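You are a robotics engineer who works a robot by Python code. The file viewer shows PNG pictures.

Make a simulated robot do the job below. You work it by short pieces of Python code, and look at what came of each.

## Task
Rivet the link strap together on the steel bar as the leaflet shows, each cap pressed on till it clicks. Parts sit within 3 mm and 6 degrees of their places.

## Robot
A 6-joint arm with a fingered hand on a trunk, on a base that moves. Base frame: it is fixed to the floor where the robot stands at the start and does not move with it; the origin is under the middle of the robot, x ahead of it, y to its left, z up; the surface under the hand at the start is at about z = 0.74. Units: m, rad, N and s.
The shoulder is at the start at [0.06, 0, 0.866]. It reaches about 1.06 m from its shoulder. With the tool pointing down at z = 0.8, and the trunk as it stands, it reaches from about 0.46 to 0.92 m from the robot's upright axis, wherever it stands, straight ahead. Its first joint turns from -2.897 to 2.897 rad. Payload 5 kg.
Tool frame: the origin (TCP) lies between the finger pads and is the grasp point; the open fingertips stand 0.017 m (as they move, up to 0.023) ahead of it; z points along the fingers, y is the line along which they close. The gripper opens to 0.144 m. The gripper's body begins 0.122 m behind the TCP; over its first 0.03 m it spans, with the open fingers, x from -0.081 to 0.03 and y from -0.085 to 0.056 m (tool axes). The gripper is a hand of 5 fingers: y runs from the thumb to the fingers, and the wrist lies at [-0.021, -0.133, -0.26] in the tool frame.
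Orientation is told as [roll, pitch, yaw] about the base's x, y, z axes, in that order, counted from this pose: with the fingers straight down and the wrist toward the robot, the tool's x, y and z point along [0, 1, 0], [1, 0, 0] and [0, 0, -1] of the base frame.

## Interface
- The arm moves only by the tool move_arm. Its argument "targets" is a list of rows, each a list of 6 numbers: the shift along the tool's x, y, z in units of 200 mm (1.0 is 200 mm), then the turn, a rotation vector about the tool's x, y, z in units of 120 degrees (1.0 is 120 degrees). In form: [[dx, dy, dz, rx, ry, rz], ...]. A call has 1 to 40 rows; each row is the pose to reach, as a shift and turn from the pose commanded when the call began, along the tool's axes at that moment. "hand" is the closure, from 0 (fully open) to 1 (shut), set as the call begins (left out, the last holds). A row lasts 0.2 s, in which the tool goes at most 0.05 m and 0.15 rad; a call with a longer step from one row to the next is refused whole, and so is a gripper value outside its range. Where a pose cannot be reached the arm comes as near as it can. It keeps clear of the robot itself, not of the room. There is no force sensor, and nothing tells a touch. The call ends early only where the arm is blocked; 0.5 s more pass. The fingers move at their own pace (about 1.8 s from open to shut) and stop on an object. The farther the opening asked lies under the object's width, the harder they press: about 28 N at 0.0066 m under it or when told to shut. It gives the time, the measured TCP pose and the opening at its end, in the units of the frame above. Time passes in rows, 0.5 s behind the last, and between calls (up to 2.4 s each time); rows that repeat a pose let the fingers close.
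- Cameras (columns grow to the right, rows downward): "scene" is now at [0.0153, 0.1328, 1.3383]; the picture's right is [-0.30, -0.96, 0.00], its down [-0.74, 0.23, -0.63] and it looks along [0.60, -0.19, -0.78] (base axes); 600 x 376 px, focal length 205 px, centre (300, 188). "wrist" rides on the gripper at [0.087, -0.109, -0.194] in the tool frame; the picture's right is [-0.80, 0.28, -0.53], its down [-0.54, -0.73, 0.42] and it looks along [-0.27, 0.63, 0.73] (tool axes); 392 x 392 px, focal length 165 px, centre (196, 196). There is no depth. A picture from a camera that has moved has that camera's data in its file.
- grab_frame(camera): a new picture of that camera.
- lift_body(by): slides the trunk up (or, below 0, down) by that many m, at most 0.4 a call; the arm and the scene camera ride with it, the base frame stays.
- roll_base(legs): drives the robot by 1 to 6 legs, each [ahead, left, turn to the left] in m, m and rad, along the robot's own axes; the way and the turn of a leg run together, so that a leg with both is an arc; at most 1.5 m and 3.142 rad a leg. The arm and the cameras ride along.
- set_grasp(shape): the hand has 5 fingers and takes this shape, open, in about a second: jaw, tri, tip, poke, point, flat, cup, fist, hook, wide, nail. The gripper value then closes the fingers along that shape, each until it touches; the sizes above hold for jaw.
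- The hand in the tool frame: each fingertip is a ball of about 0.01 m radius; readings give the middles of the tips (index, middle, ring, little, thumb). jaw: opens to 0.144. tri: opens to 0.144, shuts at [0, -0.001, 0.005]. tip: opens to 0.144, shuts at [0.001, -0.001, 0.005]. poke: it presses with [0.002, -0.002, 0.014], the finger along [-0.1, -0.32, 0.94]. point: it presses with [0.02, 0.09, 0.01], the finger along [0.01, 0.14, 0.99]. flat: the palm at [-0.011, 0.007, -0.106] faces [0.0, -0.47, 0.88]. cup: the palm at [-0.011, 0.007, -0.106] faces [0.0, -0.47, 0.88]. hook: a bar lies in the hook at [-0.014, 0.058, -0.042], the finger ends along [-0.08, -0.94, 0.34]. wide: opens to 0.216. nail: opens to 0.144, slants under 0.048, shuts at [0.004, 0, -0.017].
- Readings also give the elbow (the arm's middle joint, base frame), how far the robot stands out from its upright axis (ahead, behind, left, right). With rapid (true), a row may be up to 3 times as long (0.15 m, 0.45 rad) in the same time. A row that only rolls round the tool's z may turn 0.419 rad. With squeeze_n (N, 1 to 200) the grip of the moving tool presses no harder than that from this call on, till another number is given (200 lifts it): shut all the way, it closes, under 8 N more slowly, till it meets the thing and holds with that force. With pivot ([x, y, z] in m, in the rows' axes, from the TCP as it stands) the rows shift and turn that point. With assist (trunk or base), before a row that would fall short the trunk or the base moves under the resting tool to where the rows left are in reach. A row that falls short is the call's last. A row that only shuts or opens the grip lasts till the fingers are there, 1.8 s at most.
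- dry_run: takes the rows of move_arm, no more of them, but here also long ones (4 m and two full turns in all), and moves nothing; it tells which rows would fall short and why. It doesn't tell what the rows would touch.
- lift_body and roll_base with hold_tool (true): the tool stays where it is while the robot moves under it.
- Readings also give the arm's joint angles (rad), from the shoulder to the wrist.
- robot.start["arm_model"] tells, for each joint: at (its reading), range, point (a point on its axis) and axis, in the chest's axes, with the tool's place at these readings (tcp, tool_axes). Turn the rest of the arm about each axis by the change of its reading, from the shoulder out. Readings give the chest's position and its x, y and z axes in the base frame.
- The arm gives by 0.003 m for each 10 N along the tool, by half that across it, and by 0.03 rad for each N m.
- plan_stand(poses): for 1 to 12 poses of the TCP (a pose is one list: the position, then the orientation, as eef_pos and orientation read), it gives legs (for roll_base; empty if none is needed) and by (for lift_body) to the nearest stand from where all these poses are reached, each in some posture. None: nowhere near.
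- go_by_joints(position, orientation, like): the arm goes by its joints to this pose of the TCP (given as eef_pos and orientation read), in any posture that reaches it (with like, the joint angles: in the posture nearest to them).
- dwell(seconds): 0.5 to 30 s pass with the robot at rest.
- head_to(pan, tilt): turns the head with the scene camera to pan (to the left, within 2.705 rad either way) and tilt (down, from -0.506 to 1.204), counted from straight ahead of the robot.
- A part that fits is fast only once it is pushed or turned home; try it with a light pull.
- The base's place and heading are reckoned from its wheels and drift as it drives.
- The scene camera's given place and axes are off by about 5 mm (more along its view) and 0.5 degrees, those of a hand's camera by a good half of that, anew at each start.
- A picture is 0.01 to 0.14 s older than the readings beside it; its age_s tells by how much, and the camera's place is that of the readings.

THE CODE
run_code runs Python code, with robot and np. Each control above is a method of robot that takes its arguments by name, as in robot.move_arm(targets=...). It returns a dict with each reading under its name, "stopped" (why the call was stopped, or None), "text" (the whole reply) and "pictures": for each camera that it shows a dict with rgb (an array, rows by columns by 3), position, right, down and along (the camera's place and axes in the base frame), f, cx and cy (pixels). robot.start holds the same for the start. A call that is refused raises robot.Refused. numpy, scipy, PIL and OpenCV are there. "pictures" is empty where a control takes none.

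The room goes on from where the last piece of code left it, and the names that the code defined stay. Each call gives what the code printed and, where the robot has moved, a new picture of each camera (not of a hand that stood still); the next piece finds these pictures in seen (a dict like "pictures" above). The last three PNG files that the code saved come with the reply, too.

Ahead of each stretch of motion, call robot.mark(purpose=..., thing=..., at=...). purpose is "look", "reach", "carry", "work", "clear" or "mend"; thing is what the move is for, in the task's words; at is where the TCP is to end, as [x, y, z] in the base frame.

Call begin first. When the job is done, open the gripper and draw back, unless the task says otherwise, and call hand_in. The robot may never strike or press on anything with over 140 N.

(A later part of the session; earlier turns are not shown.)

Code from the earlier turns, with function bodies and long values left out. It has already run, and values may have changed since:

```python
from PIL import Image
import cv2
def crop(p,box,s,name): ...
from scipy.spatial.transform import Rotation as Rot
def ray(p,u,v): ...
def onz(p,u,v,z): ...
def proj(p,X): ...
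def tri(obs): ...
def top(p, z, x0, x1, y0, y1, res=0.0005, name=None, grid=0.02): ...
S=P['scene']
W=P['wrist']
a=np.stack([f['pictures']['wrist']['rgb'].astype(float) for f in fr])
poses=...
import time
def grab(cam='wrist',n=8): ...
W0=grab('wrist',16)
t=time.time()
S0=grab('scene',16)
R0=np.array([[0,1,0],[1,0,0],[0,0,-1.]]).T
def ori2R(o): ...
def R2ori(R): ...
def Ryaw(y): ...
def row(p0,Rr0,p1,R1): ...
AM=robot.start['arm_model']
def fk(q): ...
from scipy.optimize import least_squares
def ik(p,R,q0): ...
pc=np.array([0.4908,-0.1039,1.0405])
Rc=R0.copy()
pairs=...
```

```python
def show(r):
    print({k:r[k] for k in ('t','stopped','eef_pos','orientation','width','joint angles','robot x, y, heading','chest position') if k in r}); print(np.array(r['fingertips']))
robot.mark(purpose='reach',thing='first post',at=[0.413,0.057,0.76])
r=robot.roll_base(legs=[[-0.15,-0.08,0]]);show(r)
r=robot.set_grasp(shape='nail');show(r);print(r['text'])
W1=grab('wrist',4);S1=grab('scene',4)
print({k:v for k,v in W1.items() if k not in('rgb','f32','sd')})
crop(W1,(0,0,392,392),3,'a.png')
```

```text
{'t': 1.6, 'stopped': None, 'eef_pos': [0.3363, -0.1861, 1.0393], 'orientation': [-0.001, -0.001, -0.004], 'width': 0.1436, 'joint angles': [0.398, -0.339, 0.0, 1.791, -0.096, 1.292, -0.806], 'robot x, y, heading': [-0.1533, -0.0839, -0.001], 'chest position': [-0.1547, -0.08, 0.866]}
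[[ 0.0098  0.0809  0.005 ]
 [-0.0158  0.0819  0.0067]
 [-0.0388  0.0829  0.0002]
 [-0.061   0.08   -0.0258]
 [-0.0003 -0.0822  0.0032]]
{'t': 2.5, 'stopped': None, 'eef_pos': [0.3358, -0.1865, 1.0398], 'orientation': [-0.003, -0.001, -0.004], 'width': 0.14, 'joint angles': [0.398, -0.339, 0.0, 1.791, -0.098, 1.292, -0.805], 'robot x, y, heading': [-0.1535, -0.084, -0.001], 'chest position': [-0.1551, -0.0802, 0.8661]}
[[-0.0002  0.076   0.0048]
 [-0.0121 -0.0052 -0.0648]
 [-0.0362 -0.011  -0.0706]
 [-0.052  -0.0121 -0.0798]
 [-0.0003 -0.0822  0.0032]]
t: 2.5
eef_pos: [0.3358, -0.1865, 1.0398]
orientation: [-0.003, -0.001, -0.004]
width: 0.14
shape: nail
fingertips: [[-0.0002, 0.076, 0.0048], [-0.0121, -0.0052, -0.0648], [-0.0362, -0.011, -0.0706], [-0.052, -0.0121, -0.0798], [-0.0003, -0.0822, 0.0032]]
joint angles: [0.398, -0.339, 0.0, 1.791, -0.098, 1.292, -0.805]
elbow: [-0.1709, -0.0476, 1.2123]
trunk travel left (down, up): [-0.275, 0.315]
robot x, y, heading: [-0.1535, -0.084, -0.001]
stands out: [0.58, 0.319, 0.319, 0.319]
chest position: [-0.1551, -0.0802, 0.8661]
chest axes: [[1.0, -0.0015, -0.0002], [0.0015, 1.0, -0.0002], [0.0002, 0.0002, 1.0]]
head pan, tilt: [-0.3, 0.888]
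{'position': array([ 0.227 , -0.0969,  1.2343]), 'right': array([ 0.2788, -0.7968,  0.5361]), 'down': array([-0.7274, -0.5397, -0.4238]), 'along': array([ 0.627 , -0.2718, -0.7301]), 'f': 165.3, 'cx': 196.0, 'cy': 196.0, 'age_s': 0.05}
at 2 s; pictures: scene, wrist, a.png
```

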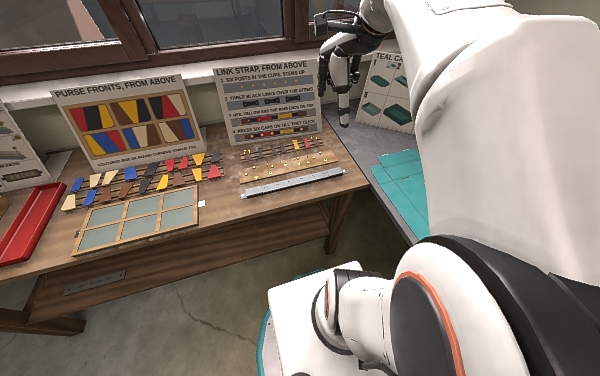

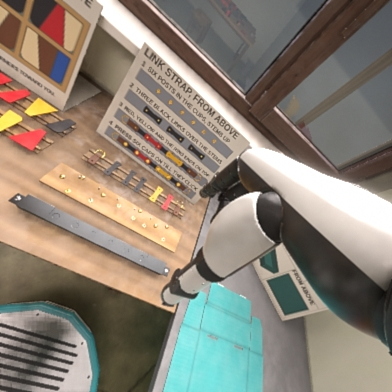

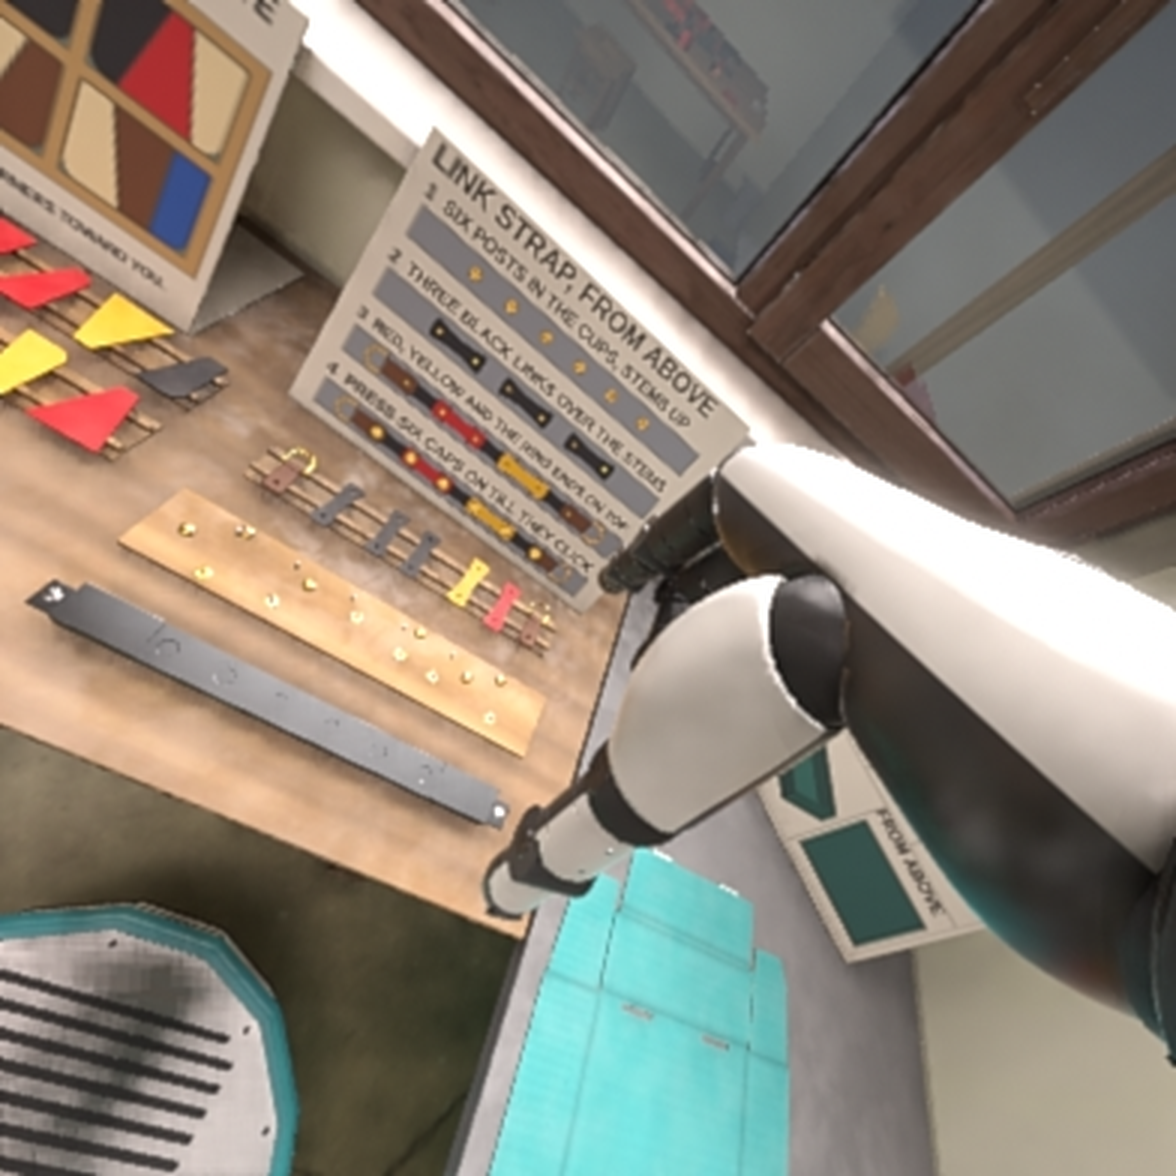

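```python
from scipy.spatial.transform import Slerp
pc=np.array([0.3360,-0.1863,1.0398]);Rc=ori2R([-0.001,-0.001,-0.004])
LOG=[];V={}
def path(wps,vmax=0.04,wmax=0.13,nmin=2,blend=True):
    # smooth path through waypoints [(p,R)], from the commanded pose
    ps=[pc]+[np.asarray(w[0],float) for w in wps];Rs=[Rc]+[w[1] for w in wps]
    L=[max(np.linalg.norm(ps[i+1]-ps[i])/vmax,np.linalg.norm(Rot.from_matrix(Rs[i].T@Rs[i+1]).as_rotvec())/wmax,1e-6) for i in range(len(wps))]
    cum=np.r_[0,np.cumsum(L)];tot=cum[-1]
    n=max(nmin,int(np.ceil(tot+(1.5 if tot>1.5 else 0))))
    w=np.ones(n)
    if n>=4: w[0]=.5;w[-1]=.3;w[-2]=.75
    s=np.cumsum(w)/w.sum()*tot
    sl=Slerp(cum,Rot.from_matrix(np.array(Rs)))
    out=[]
    for x in s:
        x=min(x,tot);out.append((np.array([np.interp(x,cum,[p[k] for p in ps]) for k in range(3)]),sl(x).as_matrix()))
    return out
def run(pts,hand=None,quiet=False,**kw):
    global pc,Rc,last
    rows=[[float(v) for v in row(pc,Rc,p,R)] for p,R in pts]
    if hand is not None: kw['hand']=float(hand)
    r=robot.move_arm(targets=rows,**kw)
    pc,Rc=np.array(pts[-1][0],float),pts[-1][1].copy();last=r
    LOG.append(dict(pc=pc.copy(),Rc=Rc.copy(),r={k:v for k,v in r.items() if k!='pictures'},cam={k:v for k,v in r['pictures'].get('wrist',{}).items() if k!='rgb'}))
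    if not quiet:
        print('t',r['t'],'stop',r['stopped'],'cmd',pc,'err mm',np.round((np.array(r['eef_pos'])-pc)*1000,1),'ori err',np.round(Rot.from_matrix(ori2R(r['orientation'])@Rc.T).as_rotvec(),4),'w',r['width'],'tips',r['fingertips'][0],r['fingertips'][4])
    if r['stopped']: print(r['text'])
    return r
def go(wps,hand=None,vmax=0.04,wmax=0.13,nmin=2,**kw):
    return run(path(wps,vmax,wmax,nmin),hand,**kw)
def snap(name,n=4):
    p=grab('wrist',n);p['pc']=pc.copy();p['Rc']=Rc.copy();p['r']={k:v for k,v in last.items() if k!='pictures'};V[name]=p;return p
def clo(w): return 1-w/0.144
robot.mark(purpose='reach',thing='first post',at=[0.413,0.057,0.76])
go([([0.385,-0.04,0.87],Ryaw(0))],hand=clo(0.024))
p=snap('a1')
crop(p,(0,0,392,392),3,'a.png')
crop(p,(0,130,260,330),5,'b.png')
```

```text
t 4.7 stop None cmd [ 0.385 -0.04   0.87 ] err mm [0.3 2.4 0.2] ori err [-0.003  0.001 -0.002] w 0.0263 tips [0.0037, 0.0237, -0.0163] [0.003, -0.0256, -0.018]
at 5 s; pictures: scene, wrist, a.png, b.png
```

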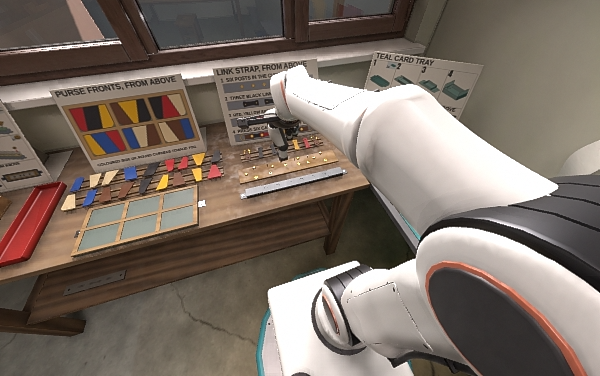

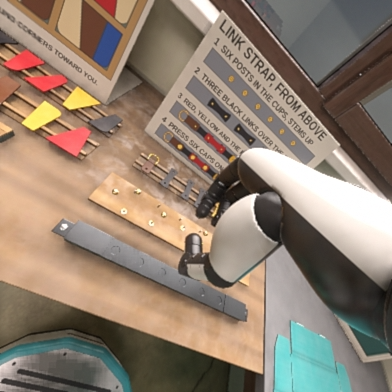

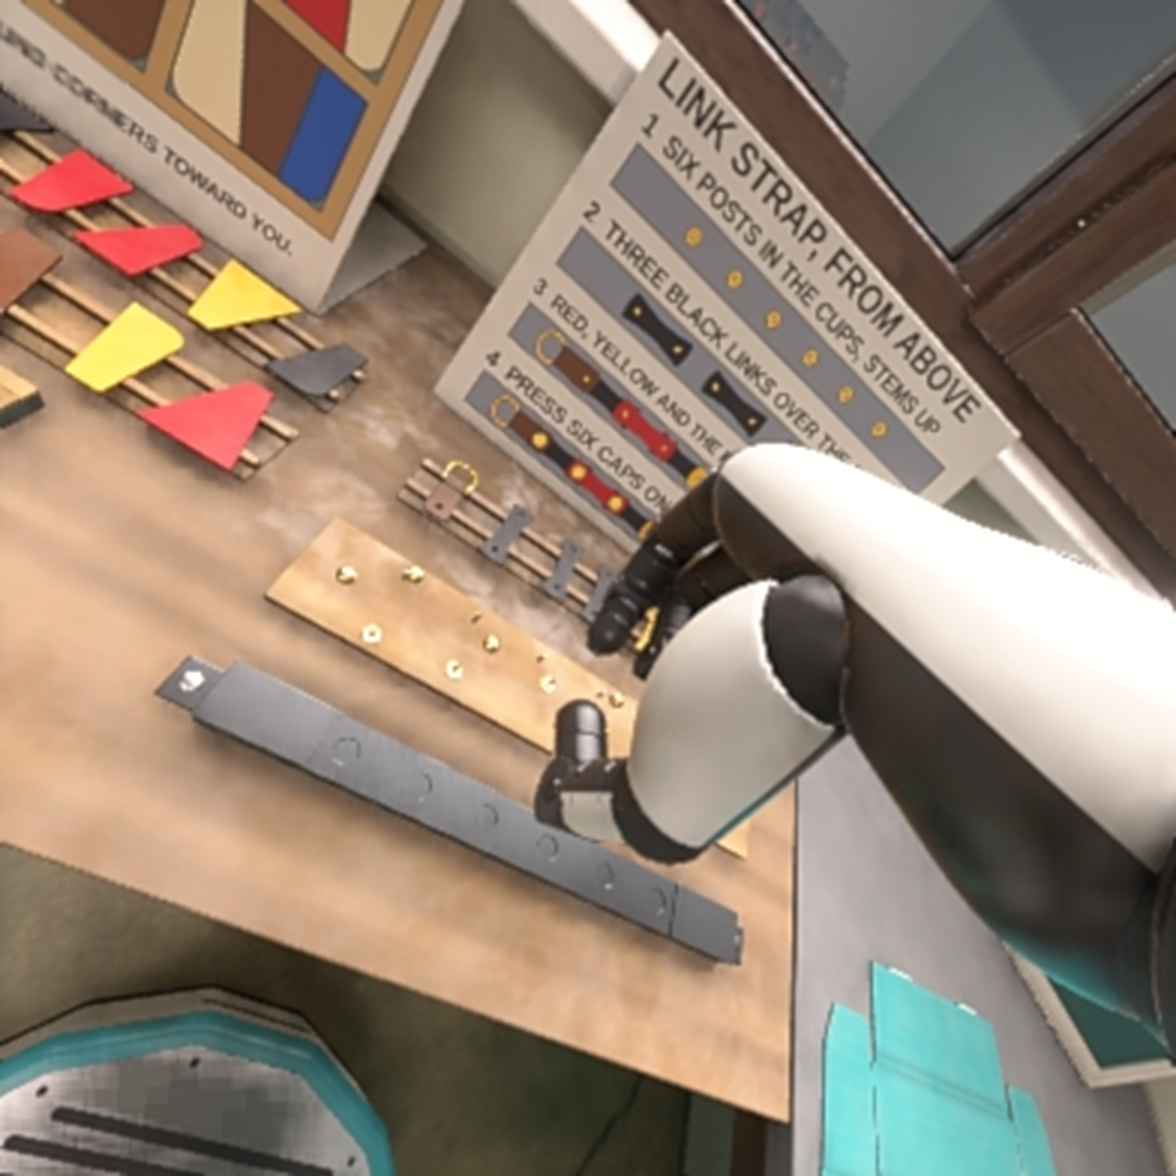

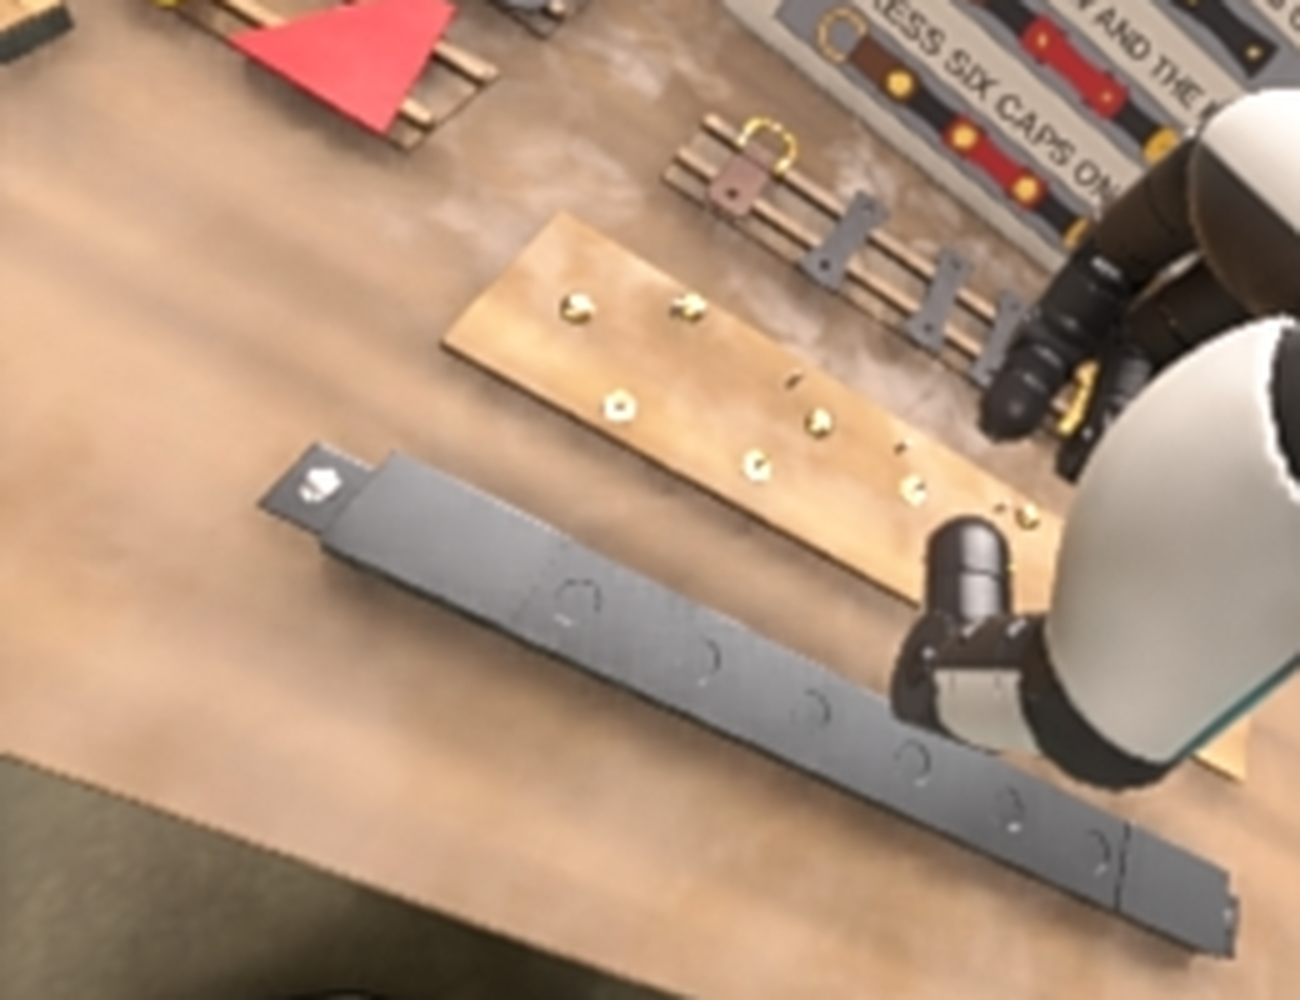

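```python
A1=V['a1']
pairs={'boardNL':((118,541),(265,596)),'boardFL':((186,488),(336,517)),'cap1':((186,529),(346,574)),'post1':((204,573),(372,634)),'post2':((273,600),(454,669)),'cup1':((166,643),(346,750)),'cup2':((226,676),(420,785)),'cup6':((428,771),(655,902)),'screwL':((55,595),(192,680)),'barFL':((85,583),(236,661)),'leafTL':((436,127),(668,31)),'leafBL':((291,393),(435,391)),'ringhole':((277,482),(439,504)),'tableNR':((524,938),(788,1121))}
for k,(s,w) in pairs.items():
    X,r=tri([(W1,s[0]/3,s[1]/3),(A1,w[0]/3,w[1]/3)])
    print(k,X,r)
def camtool(p,r=None):
    r=r or p['r'];R=ori2R(r['orientation']);t=np.array(r['eef_pos'])
    Rcam=np.stack([p['right'],p['down'],p['along']],1)
    return R.T@(p['position']-t),R.T@Rcam
print(camtool(A1));print(camtool(W,robot.start))
q=last['joint angles'];pp,RR=fk(q);ca=np.array(last['chest axes']).T
print(ca@pp+last['chest position'],R2ori(ca@RR),last['eef_pos'],last['orientation'],last['chest position'],last['chest axes'])
```

```text
boardNL [0.4034 0.1224 0.7423] [array([-0.1936,  0.2952]), array([ 0.2489, -0.4388])]
boardFL [0.478  0.1246 0.7387] [array([-0.0293,  0.1732]), array([ 0.0477, -0.2417])]
cap1 [0.4397 0.0945 0.7475] [array([-0.0431,  0.1135]), array([ 0.0593, -0.1698])]
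post1 [0.4144 0.0597 0.7436] [array([-0.0463,  0.0826]), array([ 0.0591, -0.1325])]
post2 [0.4214 0.0029 0.7456] [array([-0.184 ,  0.3305]), array([ 0.2042, -0.4737])]
cup1 [0.3435 0.0355 0.7632] [array([-0.5836,  0.5482]), array([ 0.6783, -0.9018])]
cup2 [ 0.3449 -0.0108  0.7533] [array([-0.1166,  0.129 ]), array([ 0.1313, -0.2224])]
cup6 [ 0.3472 -0.1945  0.7492] [array([-0.5941,  0.9398]), array([ 0.5278, -1.4177])]
screwL [0.3457 0.1208 0.7394] [array([-0.3761,  0.273 ]), array([ 0.4865, -0.462 ])]
barFL [0.3597 0.1081 0.7538] [array([-0.1207,  0.1149]), array([ 0.1648, -0.2003])]
leafTL [0.7888 0.1227 1.0041] [array([-0.2035, -0.5124]), array([0.0624, 0.7793])]
leafBL [0.6439 0.1364 0.7395] [array([0.0231, 0.1308]), array([-0.0193, -0.1669])]
ringhole [0.5301 0.0744 0.7483] [array([ 0.0075, -0.1445]), array([-0.0208,  0.1775])]
tableNR [ 0.2616 -0.3461  0.7362] [array([-0.1304,  0.2509]), array([ 0.0829, -0.4073])]
(array([ 0.088 , -0.1104, -0.1943]), array([[-0.7971, -0.5417, -0.2667],
       [ 0.2836, -0.7259,  0.6267],
       [-0.533 ,  0.4239,  0.7323]]))
(array([ 0.0879, -0.1095, -0.1947]), array([[-0.797 , -0.5425, -0.2652],
       [ 0.2848, -0.725 ,  0.6271],
       [-0.5325,  0.4243,  0.7323]]))
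[ 0.3829 -0.0378  0.8702] [-0.0024  0.0026 -0.0017] [0.3853, -0.0376, 0.8702] [-0.003, 0.001, -0.002] [-0.1549, -0.08, 0.8661] [[1.0, -0.0015, -0.0004], [0.0015, 1.0, -0.0005], [0.0004, 0.0005, 1.0]]
at 5 s; pictures: none, as the robot has not moved
```

```python
S2=grab('scene',4);A1=snap('a1',8)
crop(S2,(245,105,320,180),14,'a.png')
crop(A1,(165,165,255,295),9,'b.png')
cpos,cR=camtool(A1)
TC=dict(position=cpos,right=cR[:,0],down=cR[:,1],along=cR[:,2],f=165.3,cx=196,cy=196)
for t in last['fingertips']: print(t,(proj(TC,np.array(t))-[165,165])*9, (proj(S2,np.array(last['eef_pos'])+ori2R(last['orientation'])@np.array(t))-[245,105])*14)
```

```text
[0.0037, 0.0237, -0.0163] [344.1125 428.315 ] [433.8315 581.1535]
[-0.0119, -0.0049, -0.067] [612.7806 530.9713] [509.5349 468.2887]
[-0.0341, -0.0102, -0.0787] [809.2849 629.5552] [609.1018 420.4942]
[-0.0521, -0.0112, -0.0889] [983.4117 687.9132] [687.4523 369.4112]
[0.003, -0.0256, -0.018] [263.3807 709.0143] [484.0277 706.4254]
at 5 s; pictures: a.png, b.png
```

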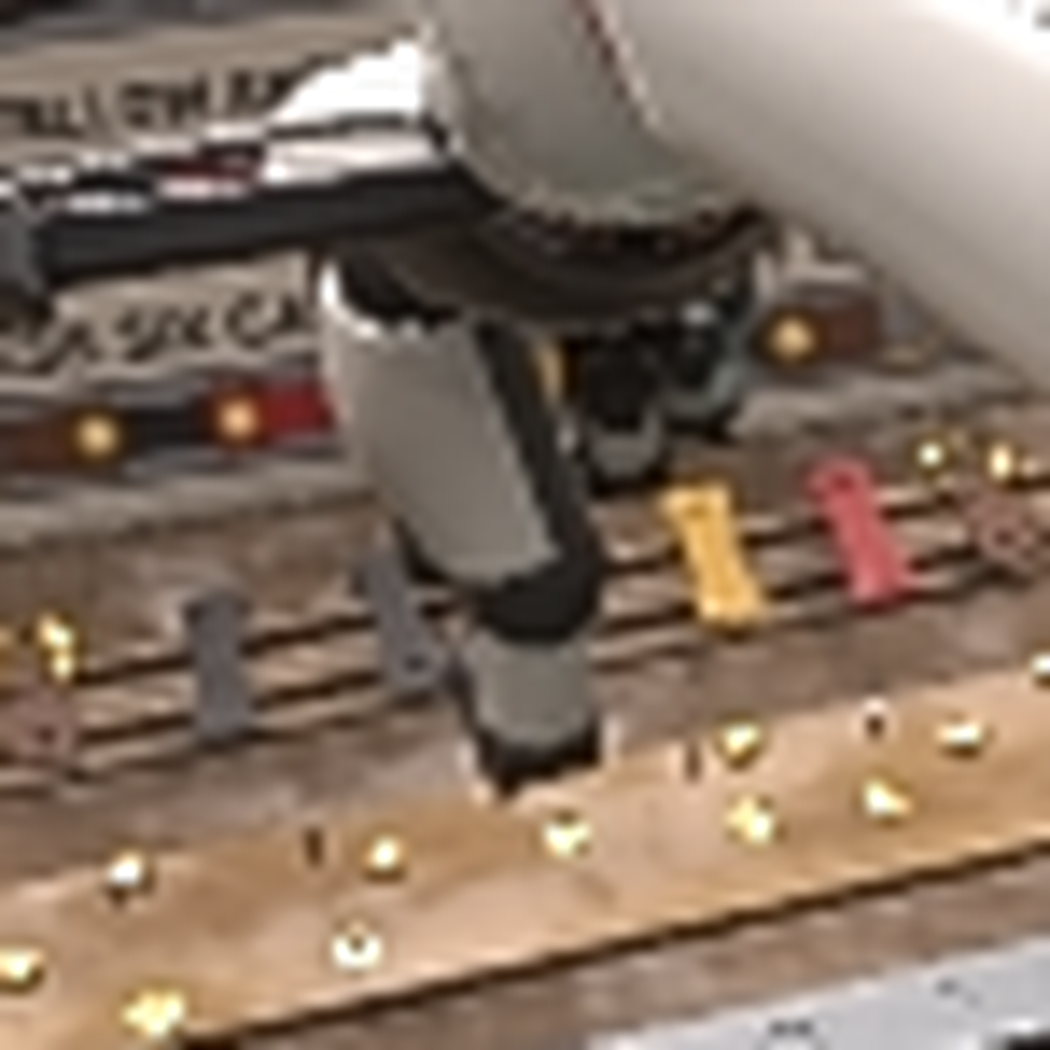

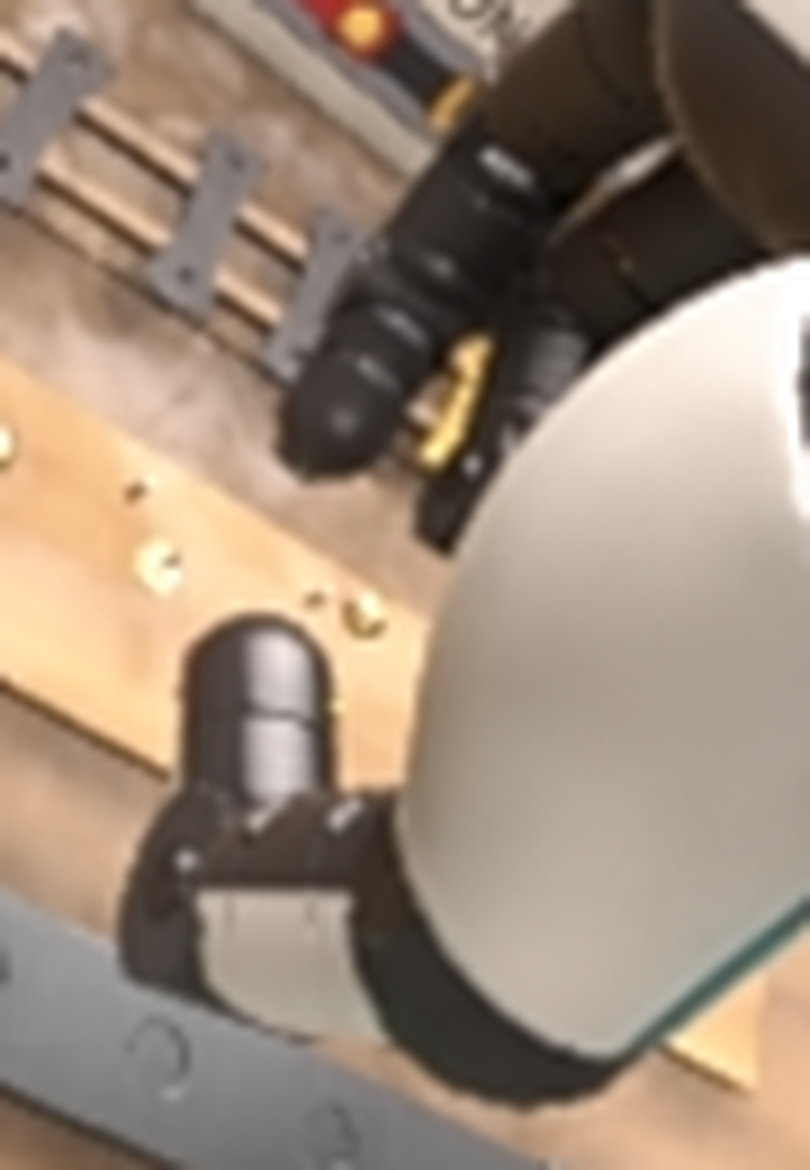

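```python
pc=pc+[0,0.002,0];Rc=Rot.from_rotvec([-0.002,0.001,-0.002]).as_matrix()@Rc
MID=np.array([0.0035,-0.0005,0])
def tcp_for(xy,z,R,off=None):
    off=MID if off is None else off
    o=R@off; return np.array([xy[0]-o[0],xy[1]-o[1],z])
Rp=Ryaw(np.deg2rad(-60))
tp=tcp_for([0.4144,0.0597],0.768,Rp)
pts=path([(tp,Rp)])
print(robot.dry_run(targets=[row(pc,Rc,*x) for x in pts])['text'][:200])
run(pts,hand=clo(0.021))
p=snap('a2')
crop(p,(0,0,392,392),3,'a.png')
crop(p,(130,150,260,300),8,'b.png')
```

```text
every row is in reach
fingertips at the last pose, as now bent (base frame): [[0.426, 0.039, 0.785], [0.398, 0.055, 0.836], [0.375, 0.048, 0.848], [0.36, 0.041, 0.857], [0.401, 0.08, 0.787]]
t 7.8 stop None cmd [0.4116 0.0575 0.768 ] err mm [-1.9 -1.9  1.1] ori err [0.0066 0.0026 0.0042] w 0.0205 tips [0.0045, 0.0209, -0.0157] [0.0026, -0.0219, -0.019]
at 8 s; pictures: scene, wrist, a.png, b.png
```

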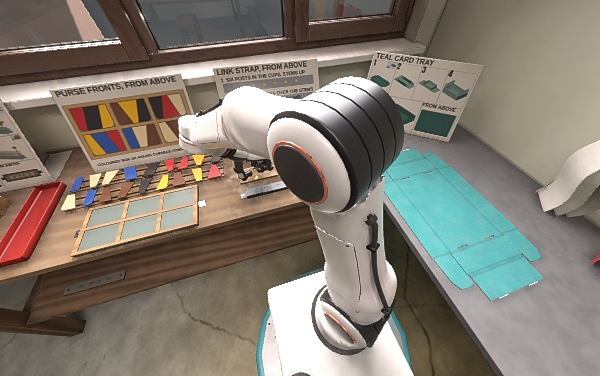

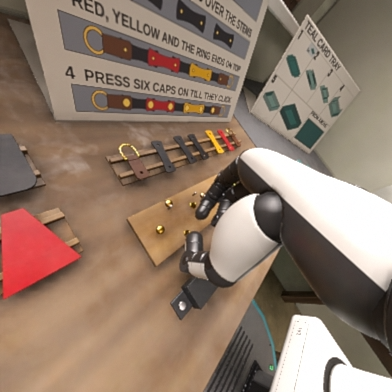

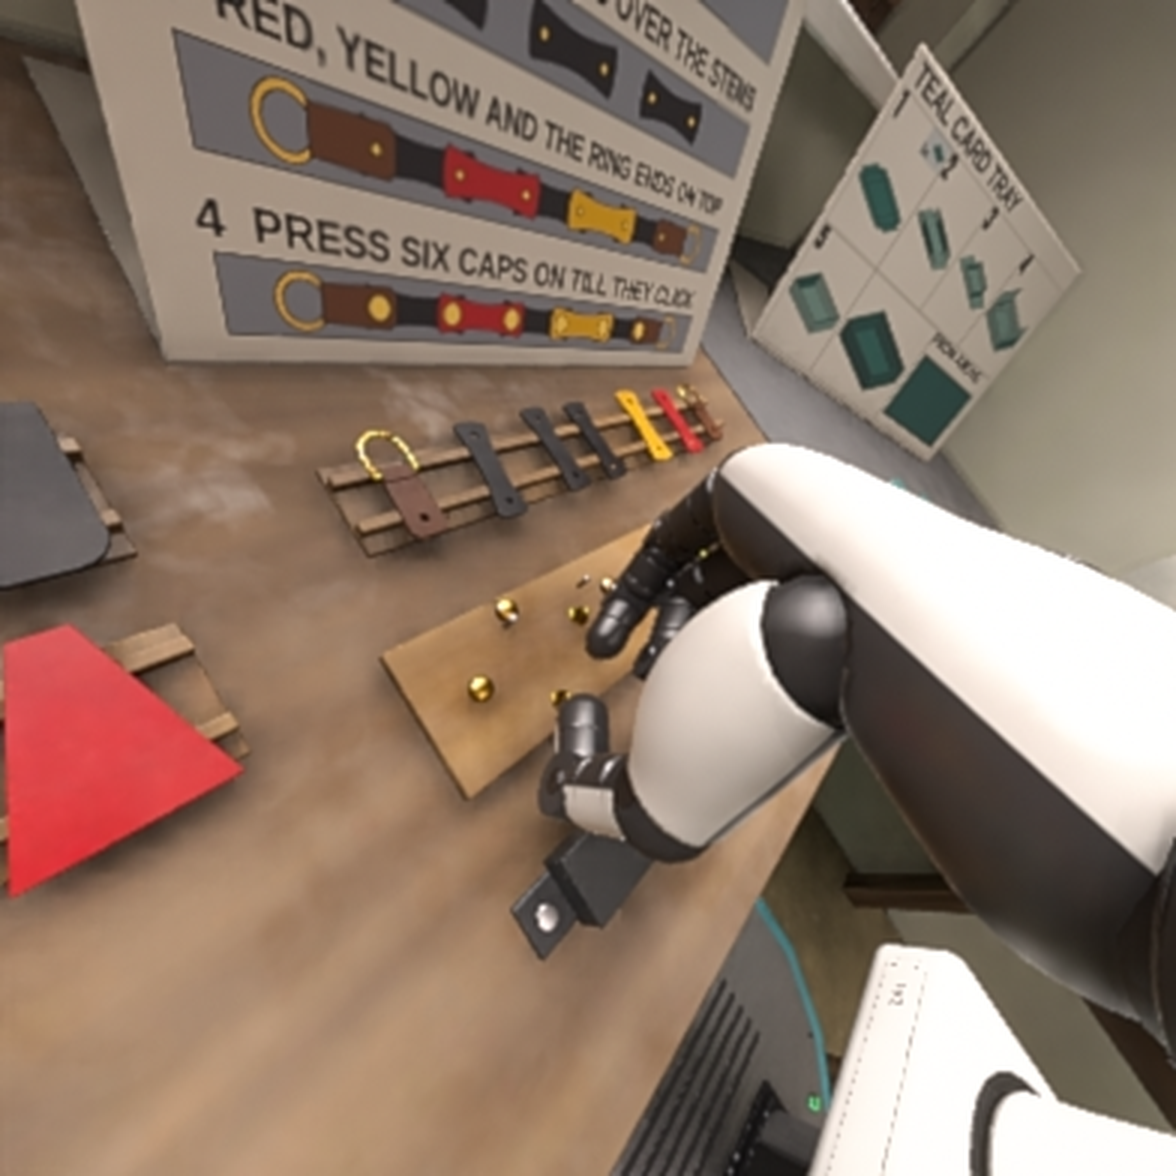

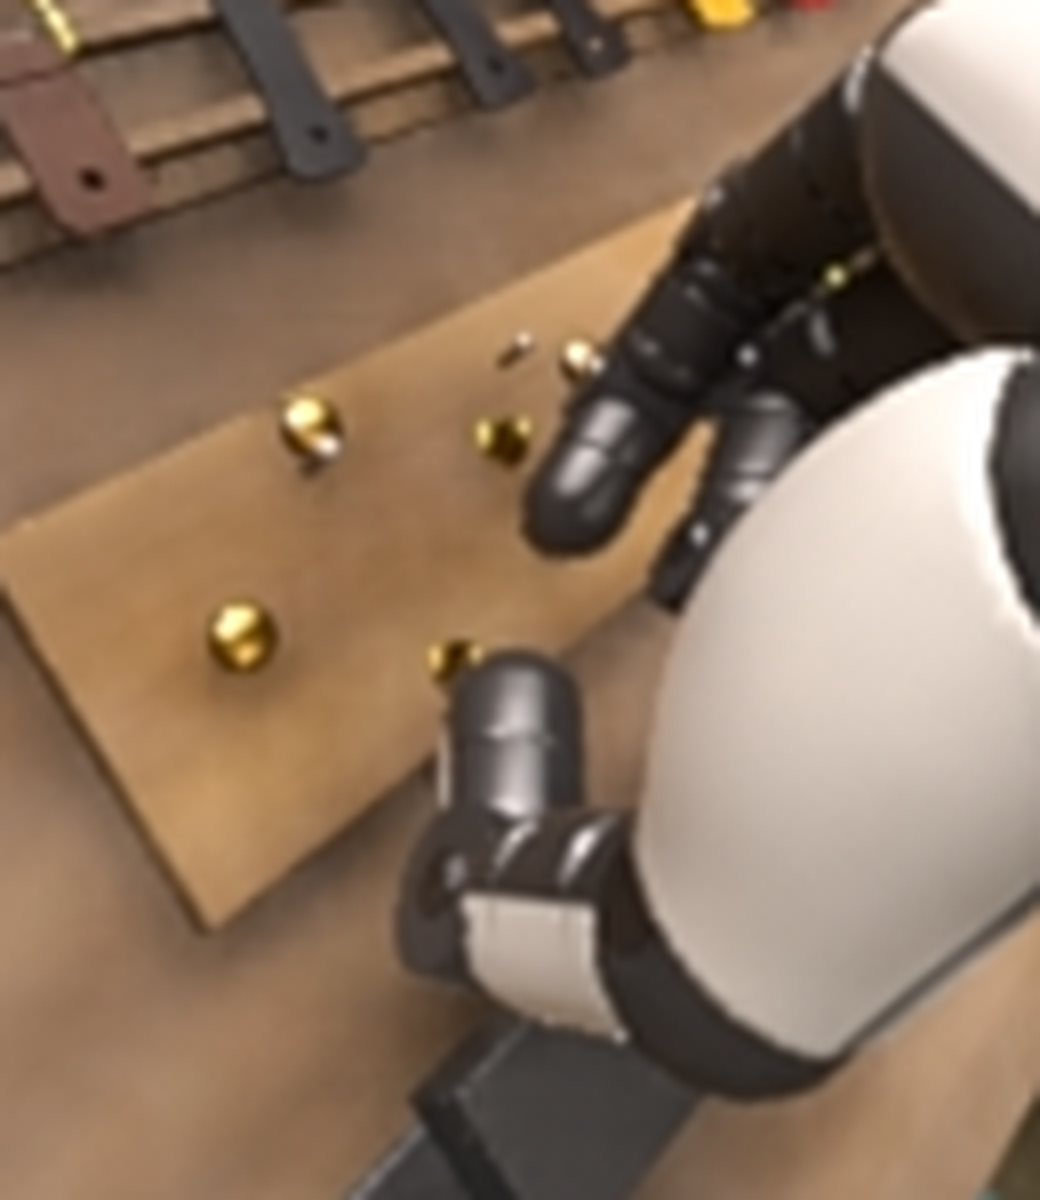

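```python
from scipy import ndimage as ndi
W0['r']={k:v for k,v in robot.start.items() if k!='pictures'}
W1['r']={'eef_pos':[0.3358,-0.1865,1.0398],'orientation':[-0.003,-0.001,-0.004]}
V['w0']=W0;V['w1']=W1
def gray(p):
    if 'g' not in p: p['g']=p['f32']@np.array([.3,.5,.2],np.float32)
    return p['g']
def samp(img,uv,order=3):
    return ndi.map_coordinates(img,[uv[...,1]-.5,uv[...,0]-.5],order=order,mode='nearest')
def rays(p,uv):
    return p['along']+p['right']*((uv[...,0:1]-p['cx'])/p['f'])+p['down']*((uv[...,1:2]-p['cy'])/p['f'])
def onplane(p,uv,X,n):
    d=rays(p,uv); s=((X-p['position'])@n)/(d@n); return p['position']+d*s[...,None]
HANDPOLY=np.array([(238,152),(256,145),(300,165),(345,178),(392,200),(392,365),(335,318),(283,247),(240,283),(225,292),(178,275),(176,255),(182,228),(192,200),(210,178)],np.int32)
HM=np.zeros((392,392),np.uint8);cv2.fillPoly(HM,[HANDPOLY],1)
HM0=HM.copy();cv2.fillPoly(HM0,[np.array([(200,245),(230,275),(190,305),(165,312),(156,290)],np.int32)],1)
for k in V: V[k]['hm']=HM0 if k in('w0','w1') else HM
def spl(p):
    if 'spl' not in p: p['spl']=ndi.spline_filter(gray(p),3)
    return p['spl']
def ssamp(p,uv): return ndi.map_coordinates(spl(p),[uv[...,1]-.5,uv[...,0]-.5],order=3,mode='nearest',prefilter=False)
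def track(ref,tgt,X,n,h=5,srch=4,thr=0.85):
    if (X-tgt['position'])@tgt['along']<0.05: return None
    c=proj(tgt,X)
    m=h+srch+2
    if not(m<c[0]<392-m and m<c[1]<392-m): return None
    ci=np.floor(c).astype(int)
    if tgt['hm'][ci[1]-h:ci[1]+h+1,ci[0]-h:ci[0]+h+1].any(): return None
    g=np.arange(-h,h+1);G=np.stack(np.meshgrid(g,g),-1).astype(float)
    T=0
    for ox,oy in[(-.25,-.25),(.25,-.25),(-.25,.25),(.25,.25)]:
        uv=proj(ref,onplane(tgt,c+G+[ox,oy],X,n))
        if uv.min()<1 or uv.max()>391: return None
        if ref['hm'][uv[...,1].astype(int),uv[...,0].astype(int)].any(): return None
        T=T+ssamp(ref,uv)/4
    g2=np.arange(-h-srch,h+srch+1);G2=np.stack(np.meshgrid(g2,g2),-1)
    I=ssamp(tgt,c+G2)
    cc=cv2.matchTemplate(I.astype(np.float32),T.astype(np.float32),cv2.TM_CCOEFF_NORMED)
    j=np.unravel_index(cc.argmax(),cc.shape);d=np.array([j[1]-srch,j[0]-srch],float)
    if cc.max()<thr-.15: return None
    for it in range(6):
        I=ssamp(tgt,c+d+G);Ix=(ssamp(tgt,c+d+G+[.3,0])-ssamp(tgt,c+d+G-[.3,0]))/.6;Iy=(ssamp(tgt,c+d+G+[0,.3])-ssamp(tgt,c+d+G-[0,.3]))/.6
        A=np.stack([Ix.ravel(),Iy.ravel(),-T.ravel(),-np.ones(T.size)],1)
        x=np.linalg.lstsq(A,-I.ravel(),rcond=None)[0];d+=np.clip(x[:2],-.7,.7)
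        if abs(x[:2]).max()<.01:break
    ncc=np.corrcoef(I.ravel(),T.ravel())[0,1]
    ev=np.linalg.eigvalsh(A[:,:2].T@A[:,:2])
    if ncc<thr or abs(d).max()>srch+.5 or ev[0]<0.12*ev[1]: return None
    return c+d,ncc
# leaflet plane from triangulated corners
LT=np.array([0.7888,0.1227,1.0041]);LB=np.array([0.6439,0.1364,0.7395]);LR=np.array([0.618,-0.285,0.7395])
nL=np.cross(LT-LB,LR-LB);nL/=np.linalg.norm(nL)
ez=np.array([0,0,1.])
def seeds(p,q=0.02,md=7):
    pts=cv2.goodFeaturesToTrack(gray(p).astype(np.float32),600,q,md,mask=(1-cv2.dilate(p['hm'],np.ones((11,11)))).astype(np.uint8),blockSize=5)[:,0]+.5
    out=[]
    for uv in pts:
        X=onplane(p,uv,LB,nL);a=(X-LB)@(LR-LB)/np.sum((LR-LB)**2);b=(X[2]-LB[2])/(LT[2]-LB[2])
        if 0.02<a<.98 and .03<b<.98 and (X-p['position'])@p['along']>0: out.append((uv,X,nL,'leaf'));continue
        X=onplane(p,uv,np.array([0,0,.747]),ez)
        if (X-p['position'])@p['along']>0 and .3<X[0]<.62 and -.3<X[1]<.45 and not(.405<X[0]<.476 and -.26<X[1]<.11): out.append((uv,X,ez,'tab'))
    return out
LM=[]
for rk in ['a2','a1','w0']:
    for uv,X,n,kind in seeds(V[rk],q=0.004):
        obs={rk:uv}
        for k in V:
            if k==rk: continue
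            t=track(V[rk],V[k],X,n,srch=5)
            if t: obs[k]=t[0]
        if len(obs)>1: LM.append(dict(X=X,n=n,ref=rk,obs=obs,kind=kind))
print(len(LM),{k:sum(k in l['obs'] for l in LM) for k in V},sum(l['kind']=='tab' for l in LM))
ims=[]
for k in V:
    im=cv2.resize(V[k]['rgb'],None,fx=2,fy=2)
    for l in LM:
        if k in l['obs']:
            u=l['obs'][k]*2;pp=proj(V[k],l['X'])*2
            cv2.circle(im,(int(u[0]),int(u[1])),2,(0,255,0),-1);cv2.line(im,(int(u[0]),int(u[1])),(int(pp[0]),int(pp[1])),(0,0,255),1)
    ims.append(im)
Image.fromarray(np.vstack([np.hstack(ims[:2]),np.hstack(ims[2:])])).save('a.png')
```

```text
414 {'a1': 311, 'a2': 188, 'w0': 320, 'w1': 350} 153
at 8 s; pictures: a.png
```

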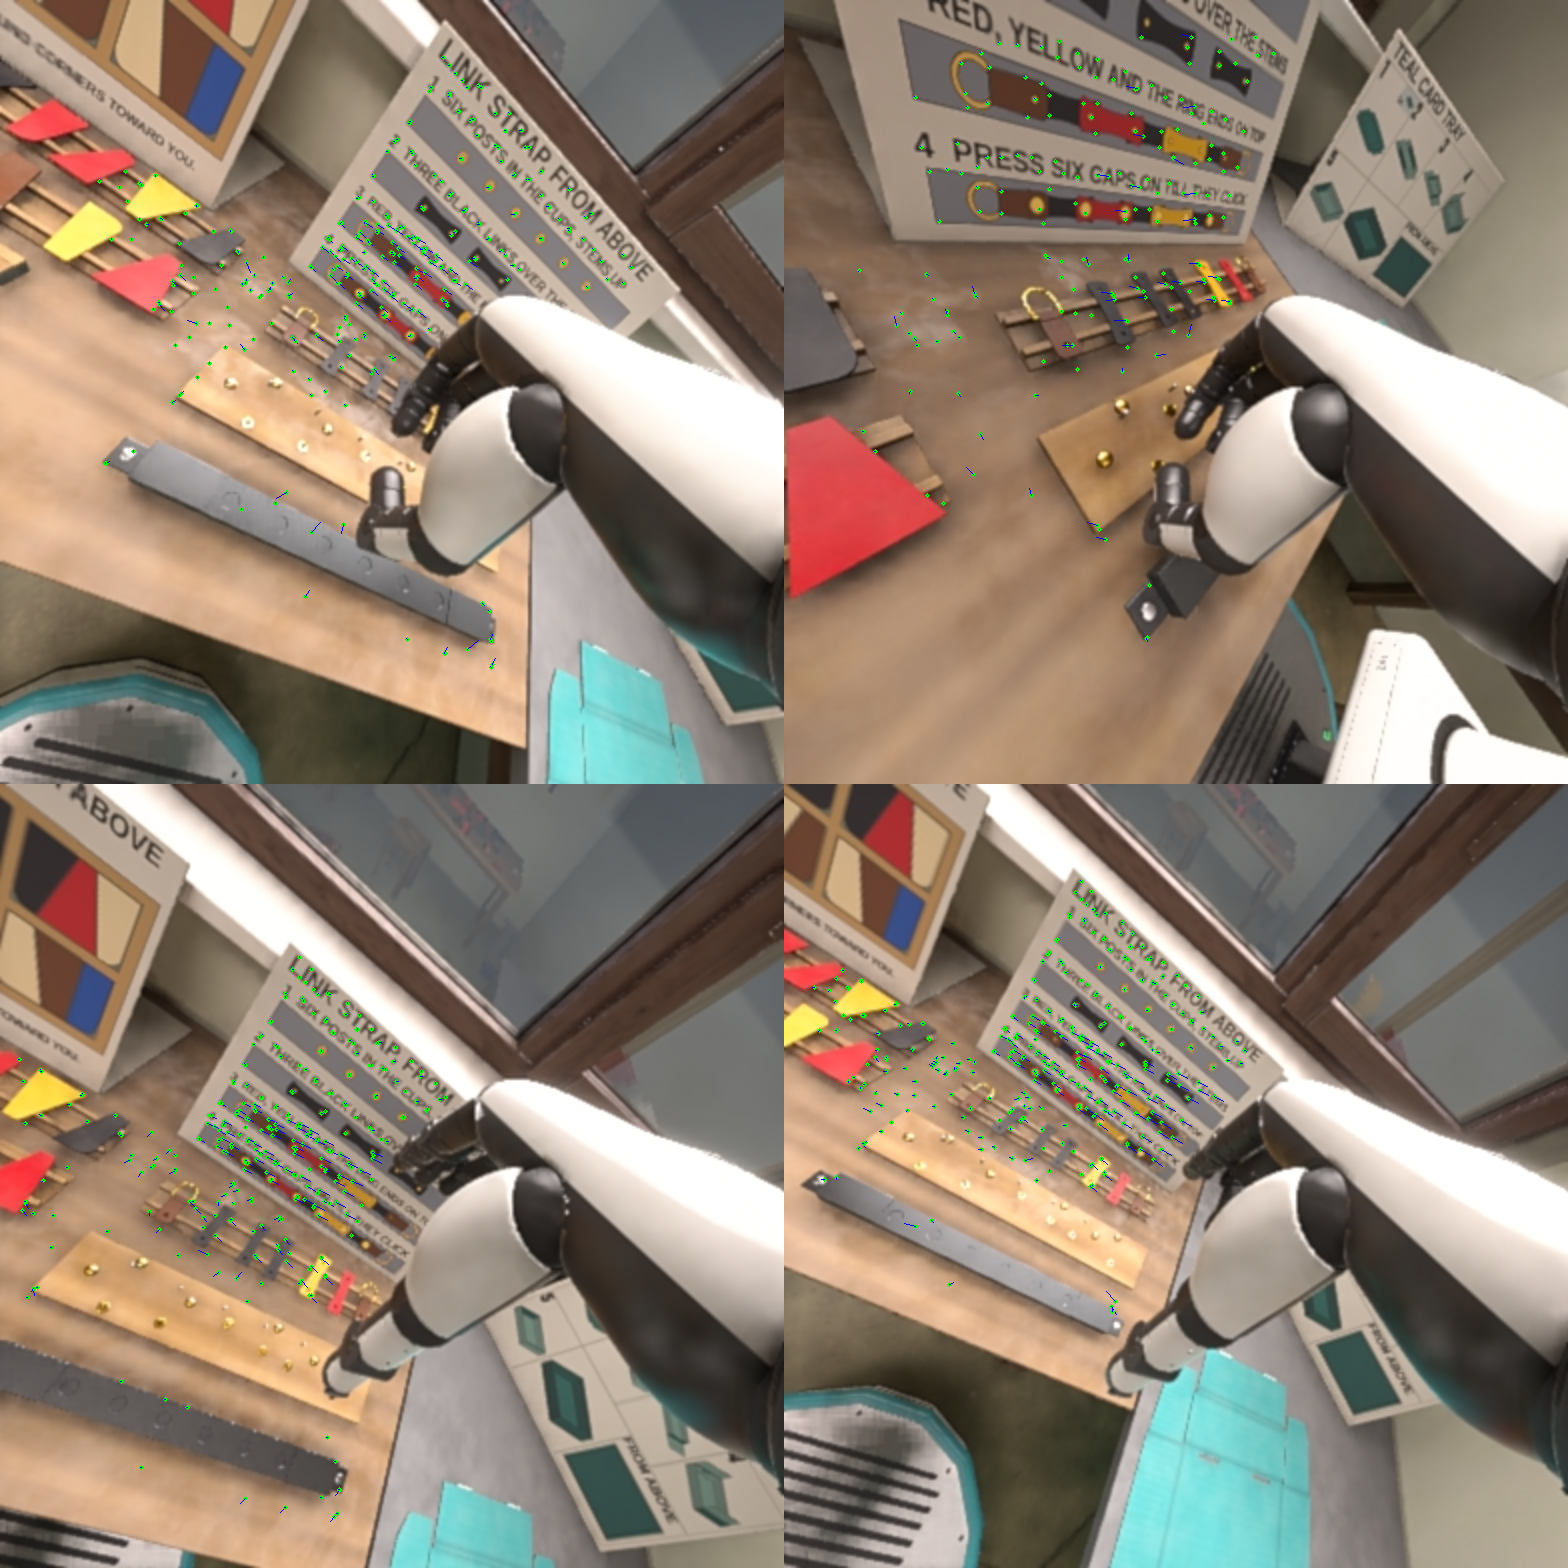

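```python
from scipy.sparse import lil_matrix
def camR(p): 
    U,_,Vt=np.linalg.svd(np.stack([p['right'],p['down'],p['along']],1));return U@Vt
for k in V:
    p=V[k]
    if 'p0' not in p: p['p0']=p['position'].copy();p['R0']=camR(p)
def givenE():
    ts=[];Rs=[]
    for k,p in V.items():
        R=ori2R(p['r']['orientation']);ts.append(R.T@(p['p0']-p['r']['eef_pos']));Rs.append(R.T@p['R0'])
    return np.mean(ts,0),Rot.from_matrix(np.array(Rs)).mean().as_matrix(),np.array(ts),Rs
tE,RE,ts,Rs=givenE();print(tE,ts-tE,[Rot.from_matrix(R@RE.T).as_rotvec() for R in Rs])
def setpose(p,pos,R,f=None):
    p['position']=pos;p['right'],p['down'],p['along']=R.T.copy()
    if f: p['f']=f
def toolgiven(p):
    Rt=p['R0']@RE.T;return p['p0']-Rt@tE,Rt
def BA(keys,sp=0.0005,sr=0.0012,sf=0.002,sk=1e-4,spx=0.2,verbose=True,nfev=25):
    global CAL
    L=[l for l in LM if sum(k in l['obs'] for k in keys)>1]
    ob=[(i,j,l['obs'][k]) for i,l in enumerate(L) for j,k in enumerate(keys) if k in l['obs']]
    li=np.array([o[0] for o in ob]);vi=np.array([o[1] for o in ob]);uv=np.array([o[2] for o in ob])
    nv=len(keys);tg=[toolgiven(V[k]) for k in keys];tp=np.array([t[0] for t in tg]);tR=np.array([t[1] for t in tg])
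    sig=np.array([[sp]*3+[sr]*3 if k!='w0' else [.005,.005,sp,sr,sr,.005] for k in keys])
    n0=8+6*nv
    def poses(x):
        d=x[8:n0].reshape(nv,6)*1e-3
        Rt=Rot.from_rotvec(d[:,3:]).as_matrix()@tR;pt=tp+d[:,:3]
        Re=Rot.from_rotvec(x[3:6]*1e-3).as_matrix()@RE;te=tE+x[:3]*1e-3
        return pt+Rt@te,Rt@Re,te,Re,pt,Rt
    def res(x,w=None):
        cp,cR_,_,_,_,_=poses(x);X=x[n0:].reshape(-1,3)*1e-3
        c=np.einsum('nji,nj->ni',cR_[vi],X[li]-cp[vi]);xy=c[:,:2]/c[:,2:]
        xy=xy*(1+x[7]*1e-3*(xy**2).sum(1,keepdims=True))
        e=(196+165.3*(1+x[6]*1e-3)*xy-uv)
        if w is None: return e
        return np.r_[(e*w[:,None]).ravel()/spx,x[:3]/3.,x[3:6]/5.,x[6]*1e-3/sf,x[7]*1e-3/sk,(x[8:n0]*1e-3/sig.ravel()),(x[n0:]-X0)/15]
    X0=np.array([l['X'] for l in L]).ravel()*1e3
    x=np.r_[CAL['x'] if 'CAL' in globals() else np.zeros(8),np.concatenate([V[k].get('d',np.zeros(6)) for k in keys]),X0]
    m=len(ob);Sp=lil_matrix((2*m+n0+len(X0),len(x)),dtype=int)
    for a_,(i,j,_) in enumerate(ob):
        Sp[2*a_:2*a_+2,:8]=1;Sp[2*a_:2*a_+2,8+6*j:14+6*j]=1;Sp[2*a_:2*a_+2,n0+3*i:n0+3*i+3]=1
    for a_ in range(len(x)): Sp[2*m+a_,a_]=1
    from scipy.optimize._numdiff import approx_derivative,group_columns
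    from scipy.sparse.linalg import splu
    Sp=Sp.tocsr();gr=group_columns(Sp)
    w=np.ones(m)
    for it in range(nfev):
        J=approx_derivative(lambda x:res(x,w),x,method='2-point',abs_step=1e-4,sparsity=(Sp,gr)).tocsc();r=res(x,w)
        lu=splu((J.T@J).tocsc());x=x-lu.solve(J.T@r)
        e=np.linalg.norm(res(x),axis=1);c=max(0.25,2*0.7**it);w=1/np.sqrt(1+(e/c)**2)
    sd=np.sqrt([lu.solve(np.eye(len(x),1,-i).ravel())[i] for i in range(8)])
    cp,cR_,te,Re,pt,Rt=poses(x)
    CAL=dict(x=x[:8].copy(),te=te,Re=Re,f=165.3*(1+x[6]*1e-3))
    for j,k in enumerate(keys):
        setpose(V[k],cp[j],cR_[j],CAL['f']);V[k]['d']=x[8+6*j:14+6*j].copy();V[k]['tp']=pt[j];V[k]['tR']=Rt[j]
        if verbose: print(k,'d',np.round(V[k]['d'],2),'med px %.2f'%np.median(e[vi==j]),'n',(vi==j).sum(),'vs reading',np.round((pt[j]-V[k]['r']['eef_pos'])*1e3,2),np.round(Rot.from_matrix(Rt[j]@ori2R(V[k]['r']['orientation']).T).as_rotvec()*1e3,1))
    for i,l in enumerate(L): l['X']=x[n0+3*i:n0+3*i+3]*1e-3;l['e']=e[li==i].max()
    print('cal',np.round(x[:8],2),'sd',np.round(sd,2))
BA(list(V),sf=0.01,sk=0.02)
```

```text
[ 0.088  -0.11   -0.1945] [[-0.     -0.0004  0.0003]
 [-0.0004 -0.0012  0.0003]
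 [-0.0001  0.0005 -0.0002]
 [ 0.0006  0.001  -0.0004]] [array([0.0001, 0.0001, 0.0002]), array([ 0.001 , -0.0008,  0.0004]), array([ 0.    ,  0.0007, -0.0013]), array([-0.0011, -0.    ,  0.0008])]
a1 d [ 0.57 -1.29 -0.35  0.87  0.49 -1.36] med px 0.04 n 311 vs reading [ 0.16 -1.32 -0.62] [ 0.9  0.6 -1.6]
a2 d [ 1.41  1.2  -1.01 -0.45  1.16  2.81] med px 0.03 n 188 vs reading [ 0.17  2.11 -1.31] [0.  2.3 2.5]
w0 d [-1.48 -1.61  0.44  0.15 -0.8  -2.03] med px 0.05 n 320 vs reading [-0.85 -1.44  0.54] [ 0.9 -0.8 -0.7]
w1 d [-0.22 -0.48  0.9  -0.14  0.39 -1.59] med px 0.06 n 350 vs reading [ 0.97 -0.01  1.38] [-0.2 -0.7 -2.3]
cal [ 1.3   1.21  0.89  4.69 -5.62  3.87 -5.29 -2.66] sd [0.99 0.94 1.06 1.6  1.88 2.69 2.32 0.97]
at 8 s; pictures: none, as the robot has not moved
```

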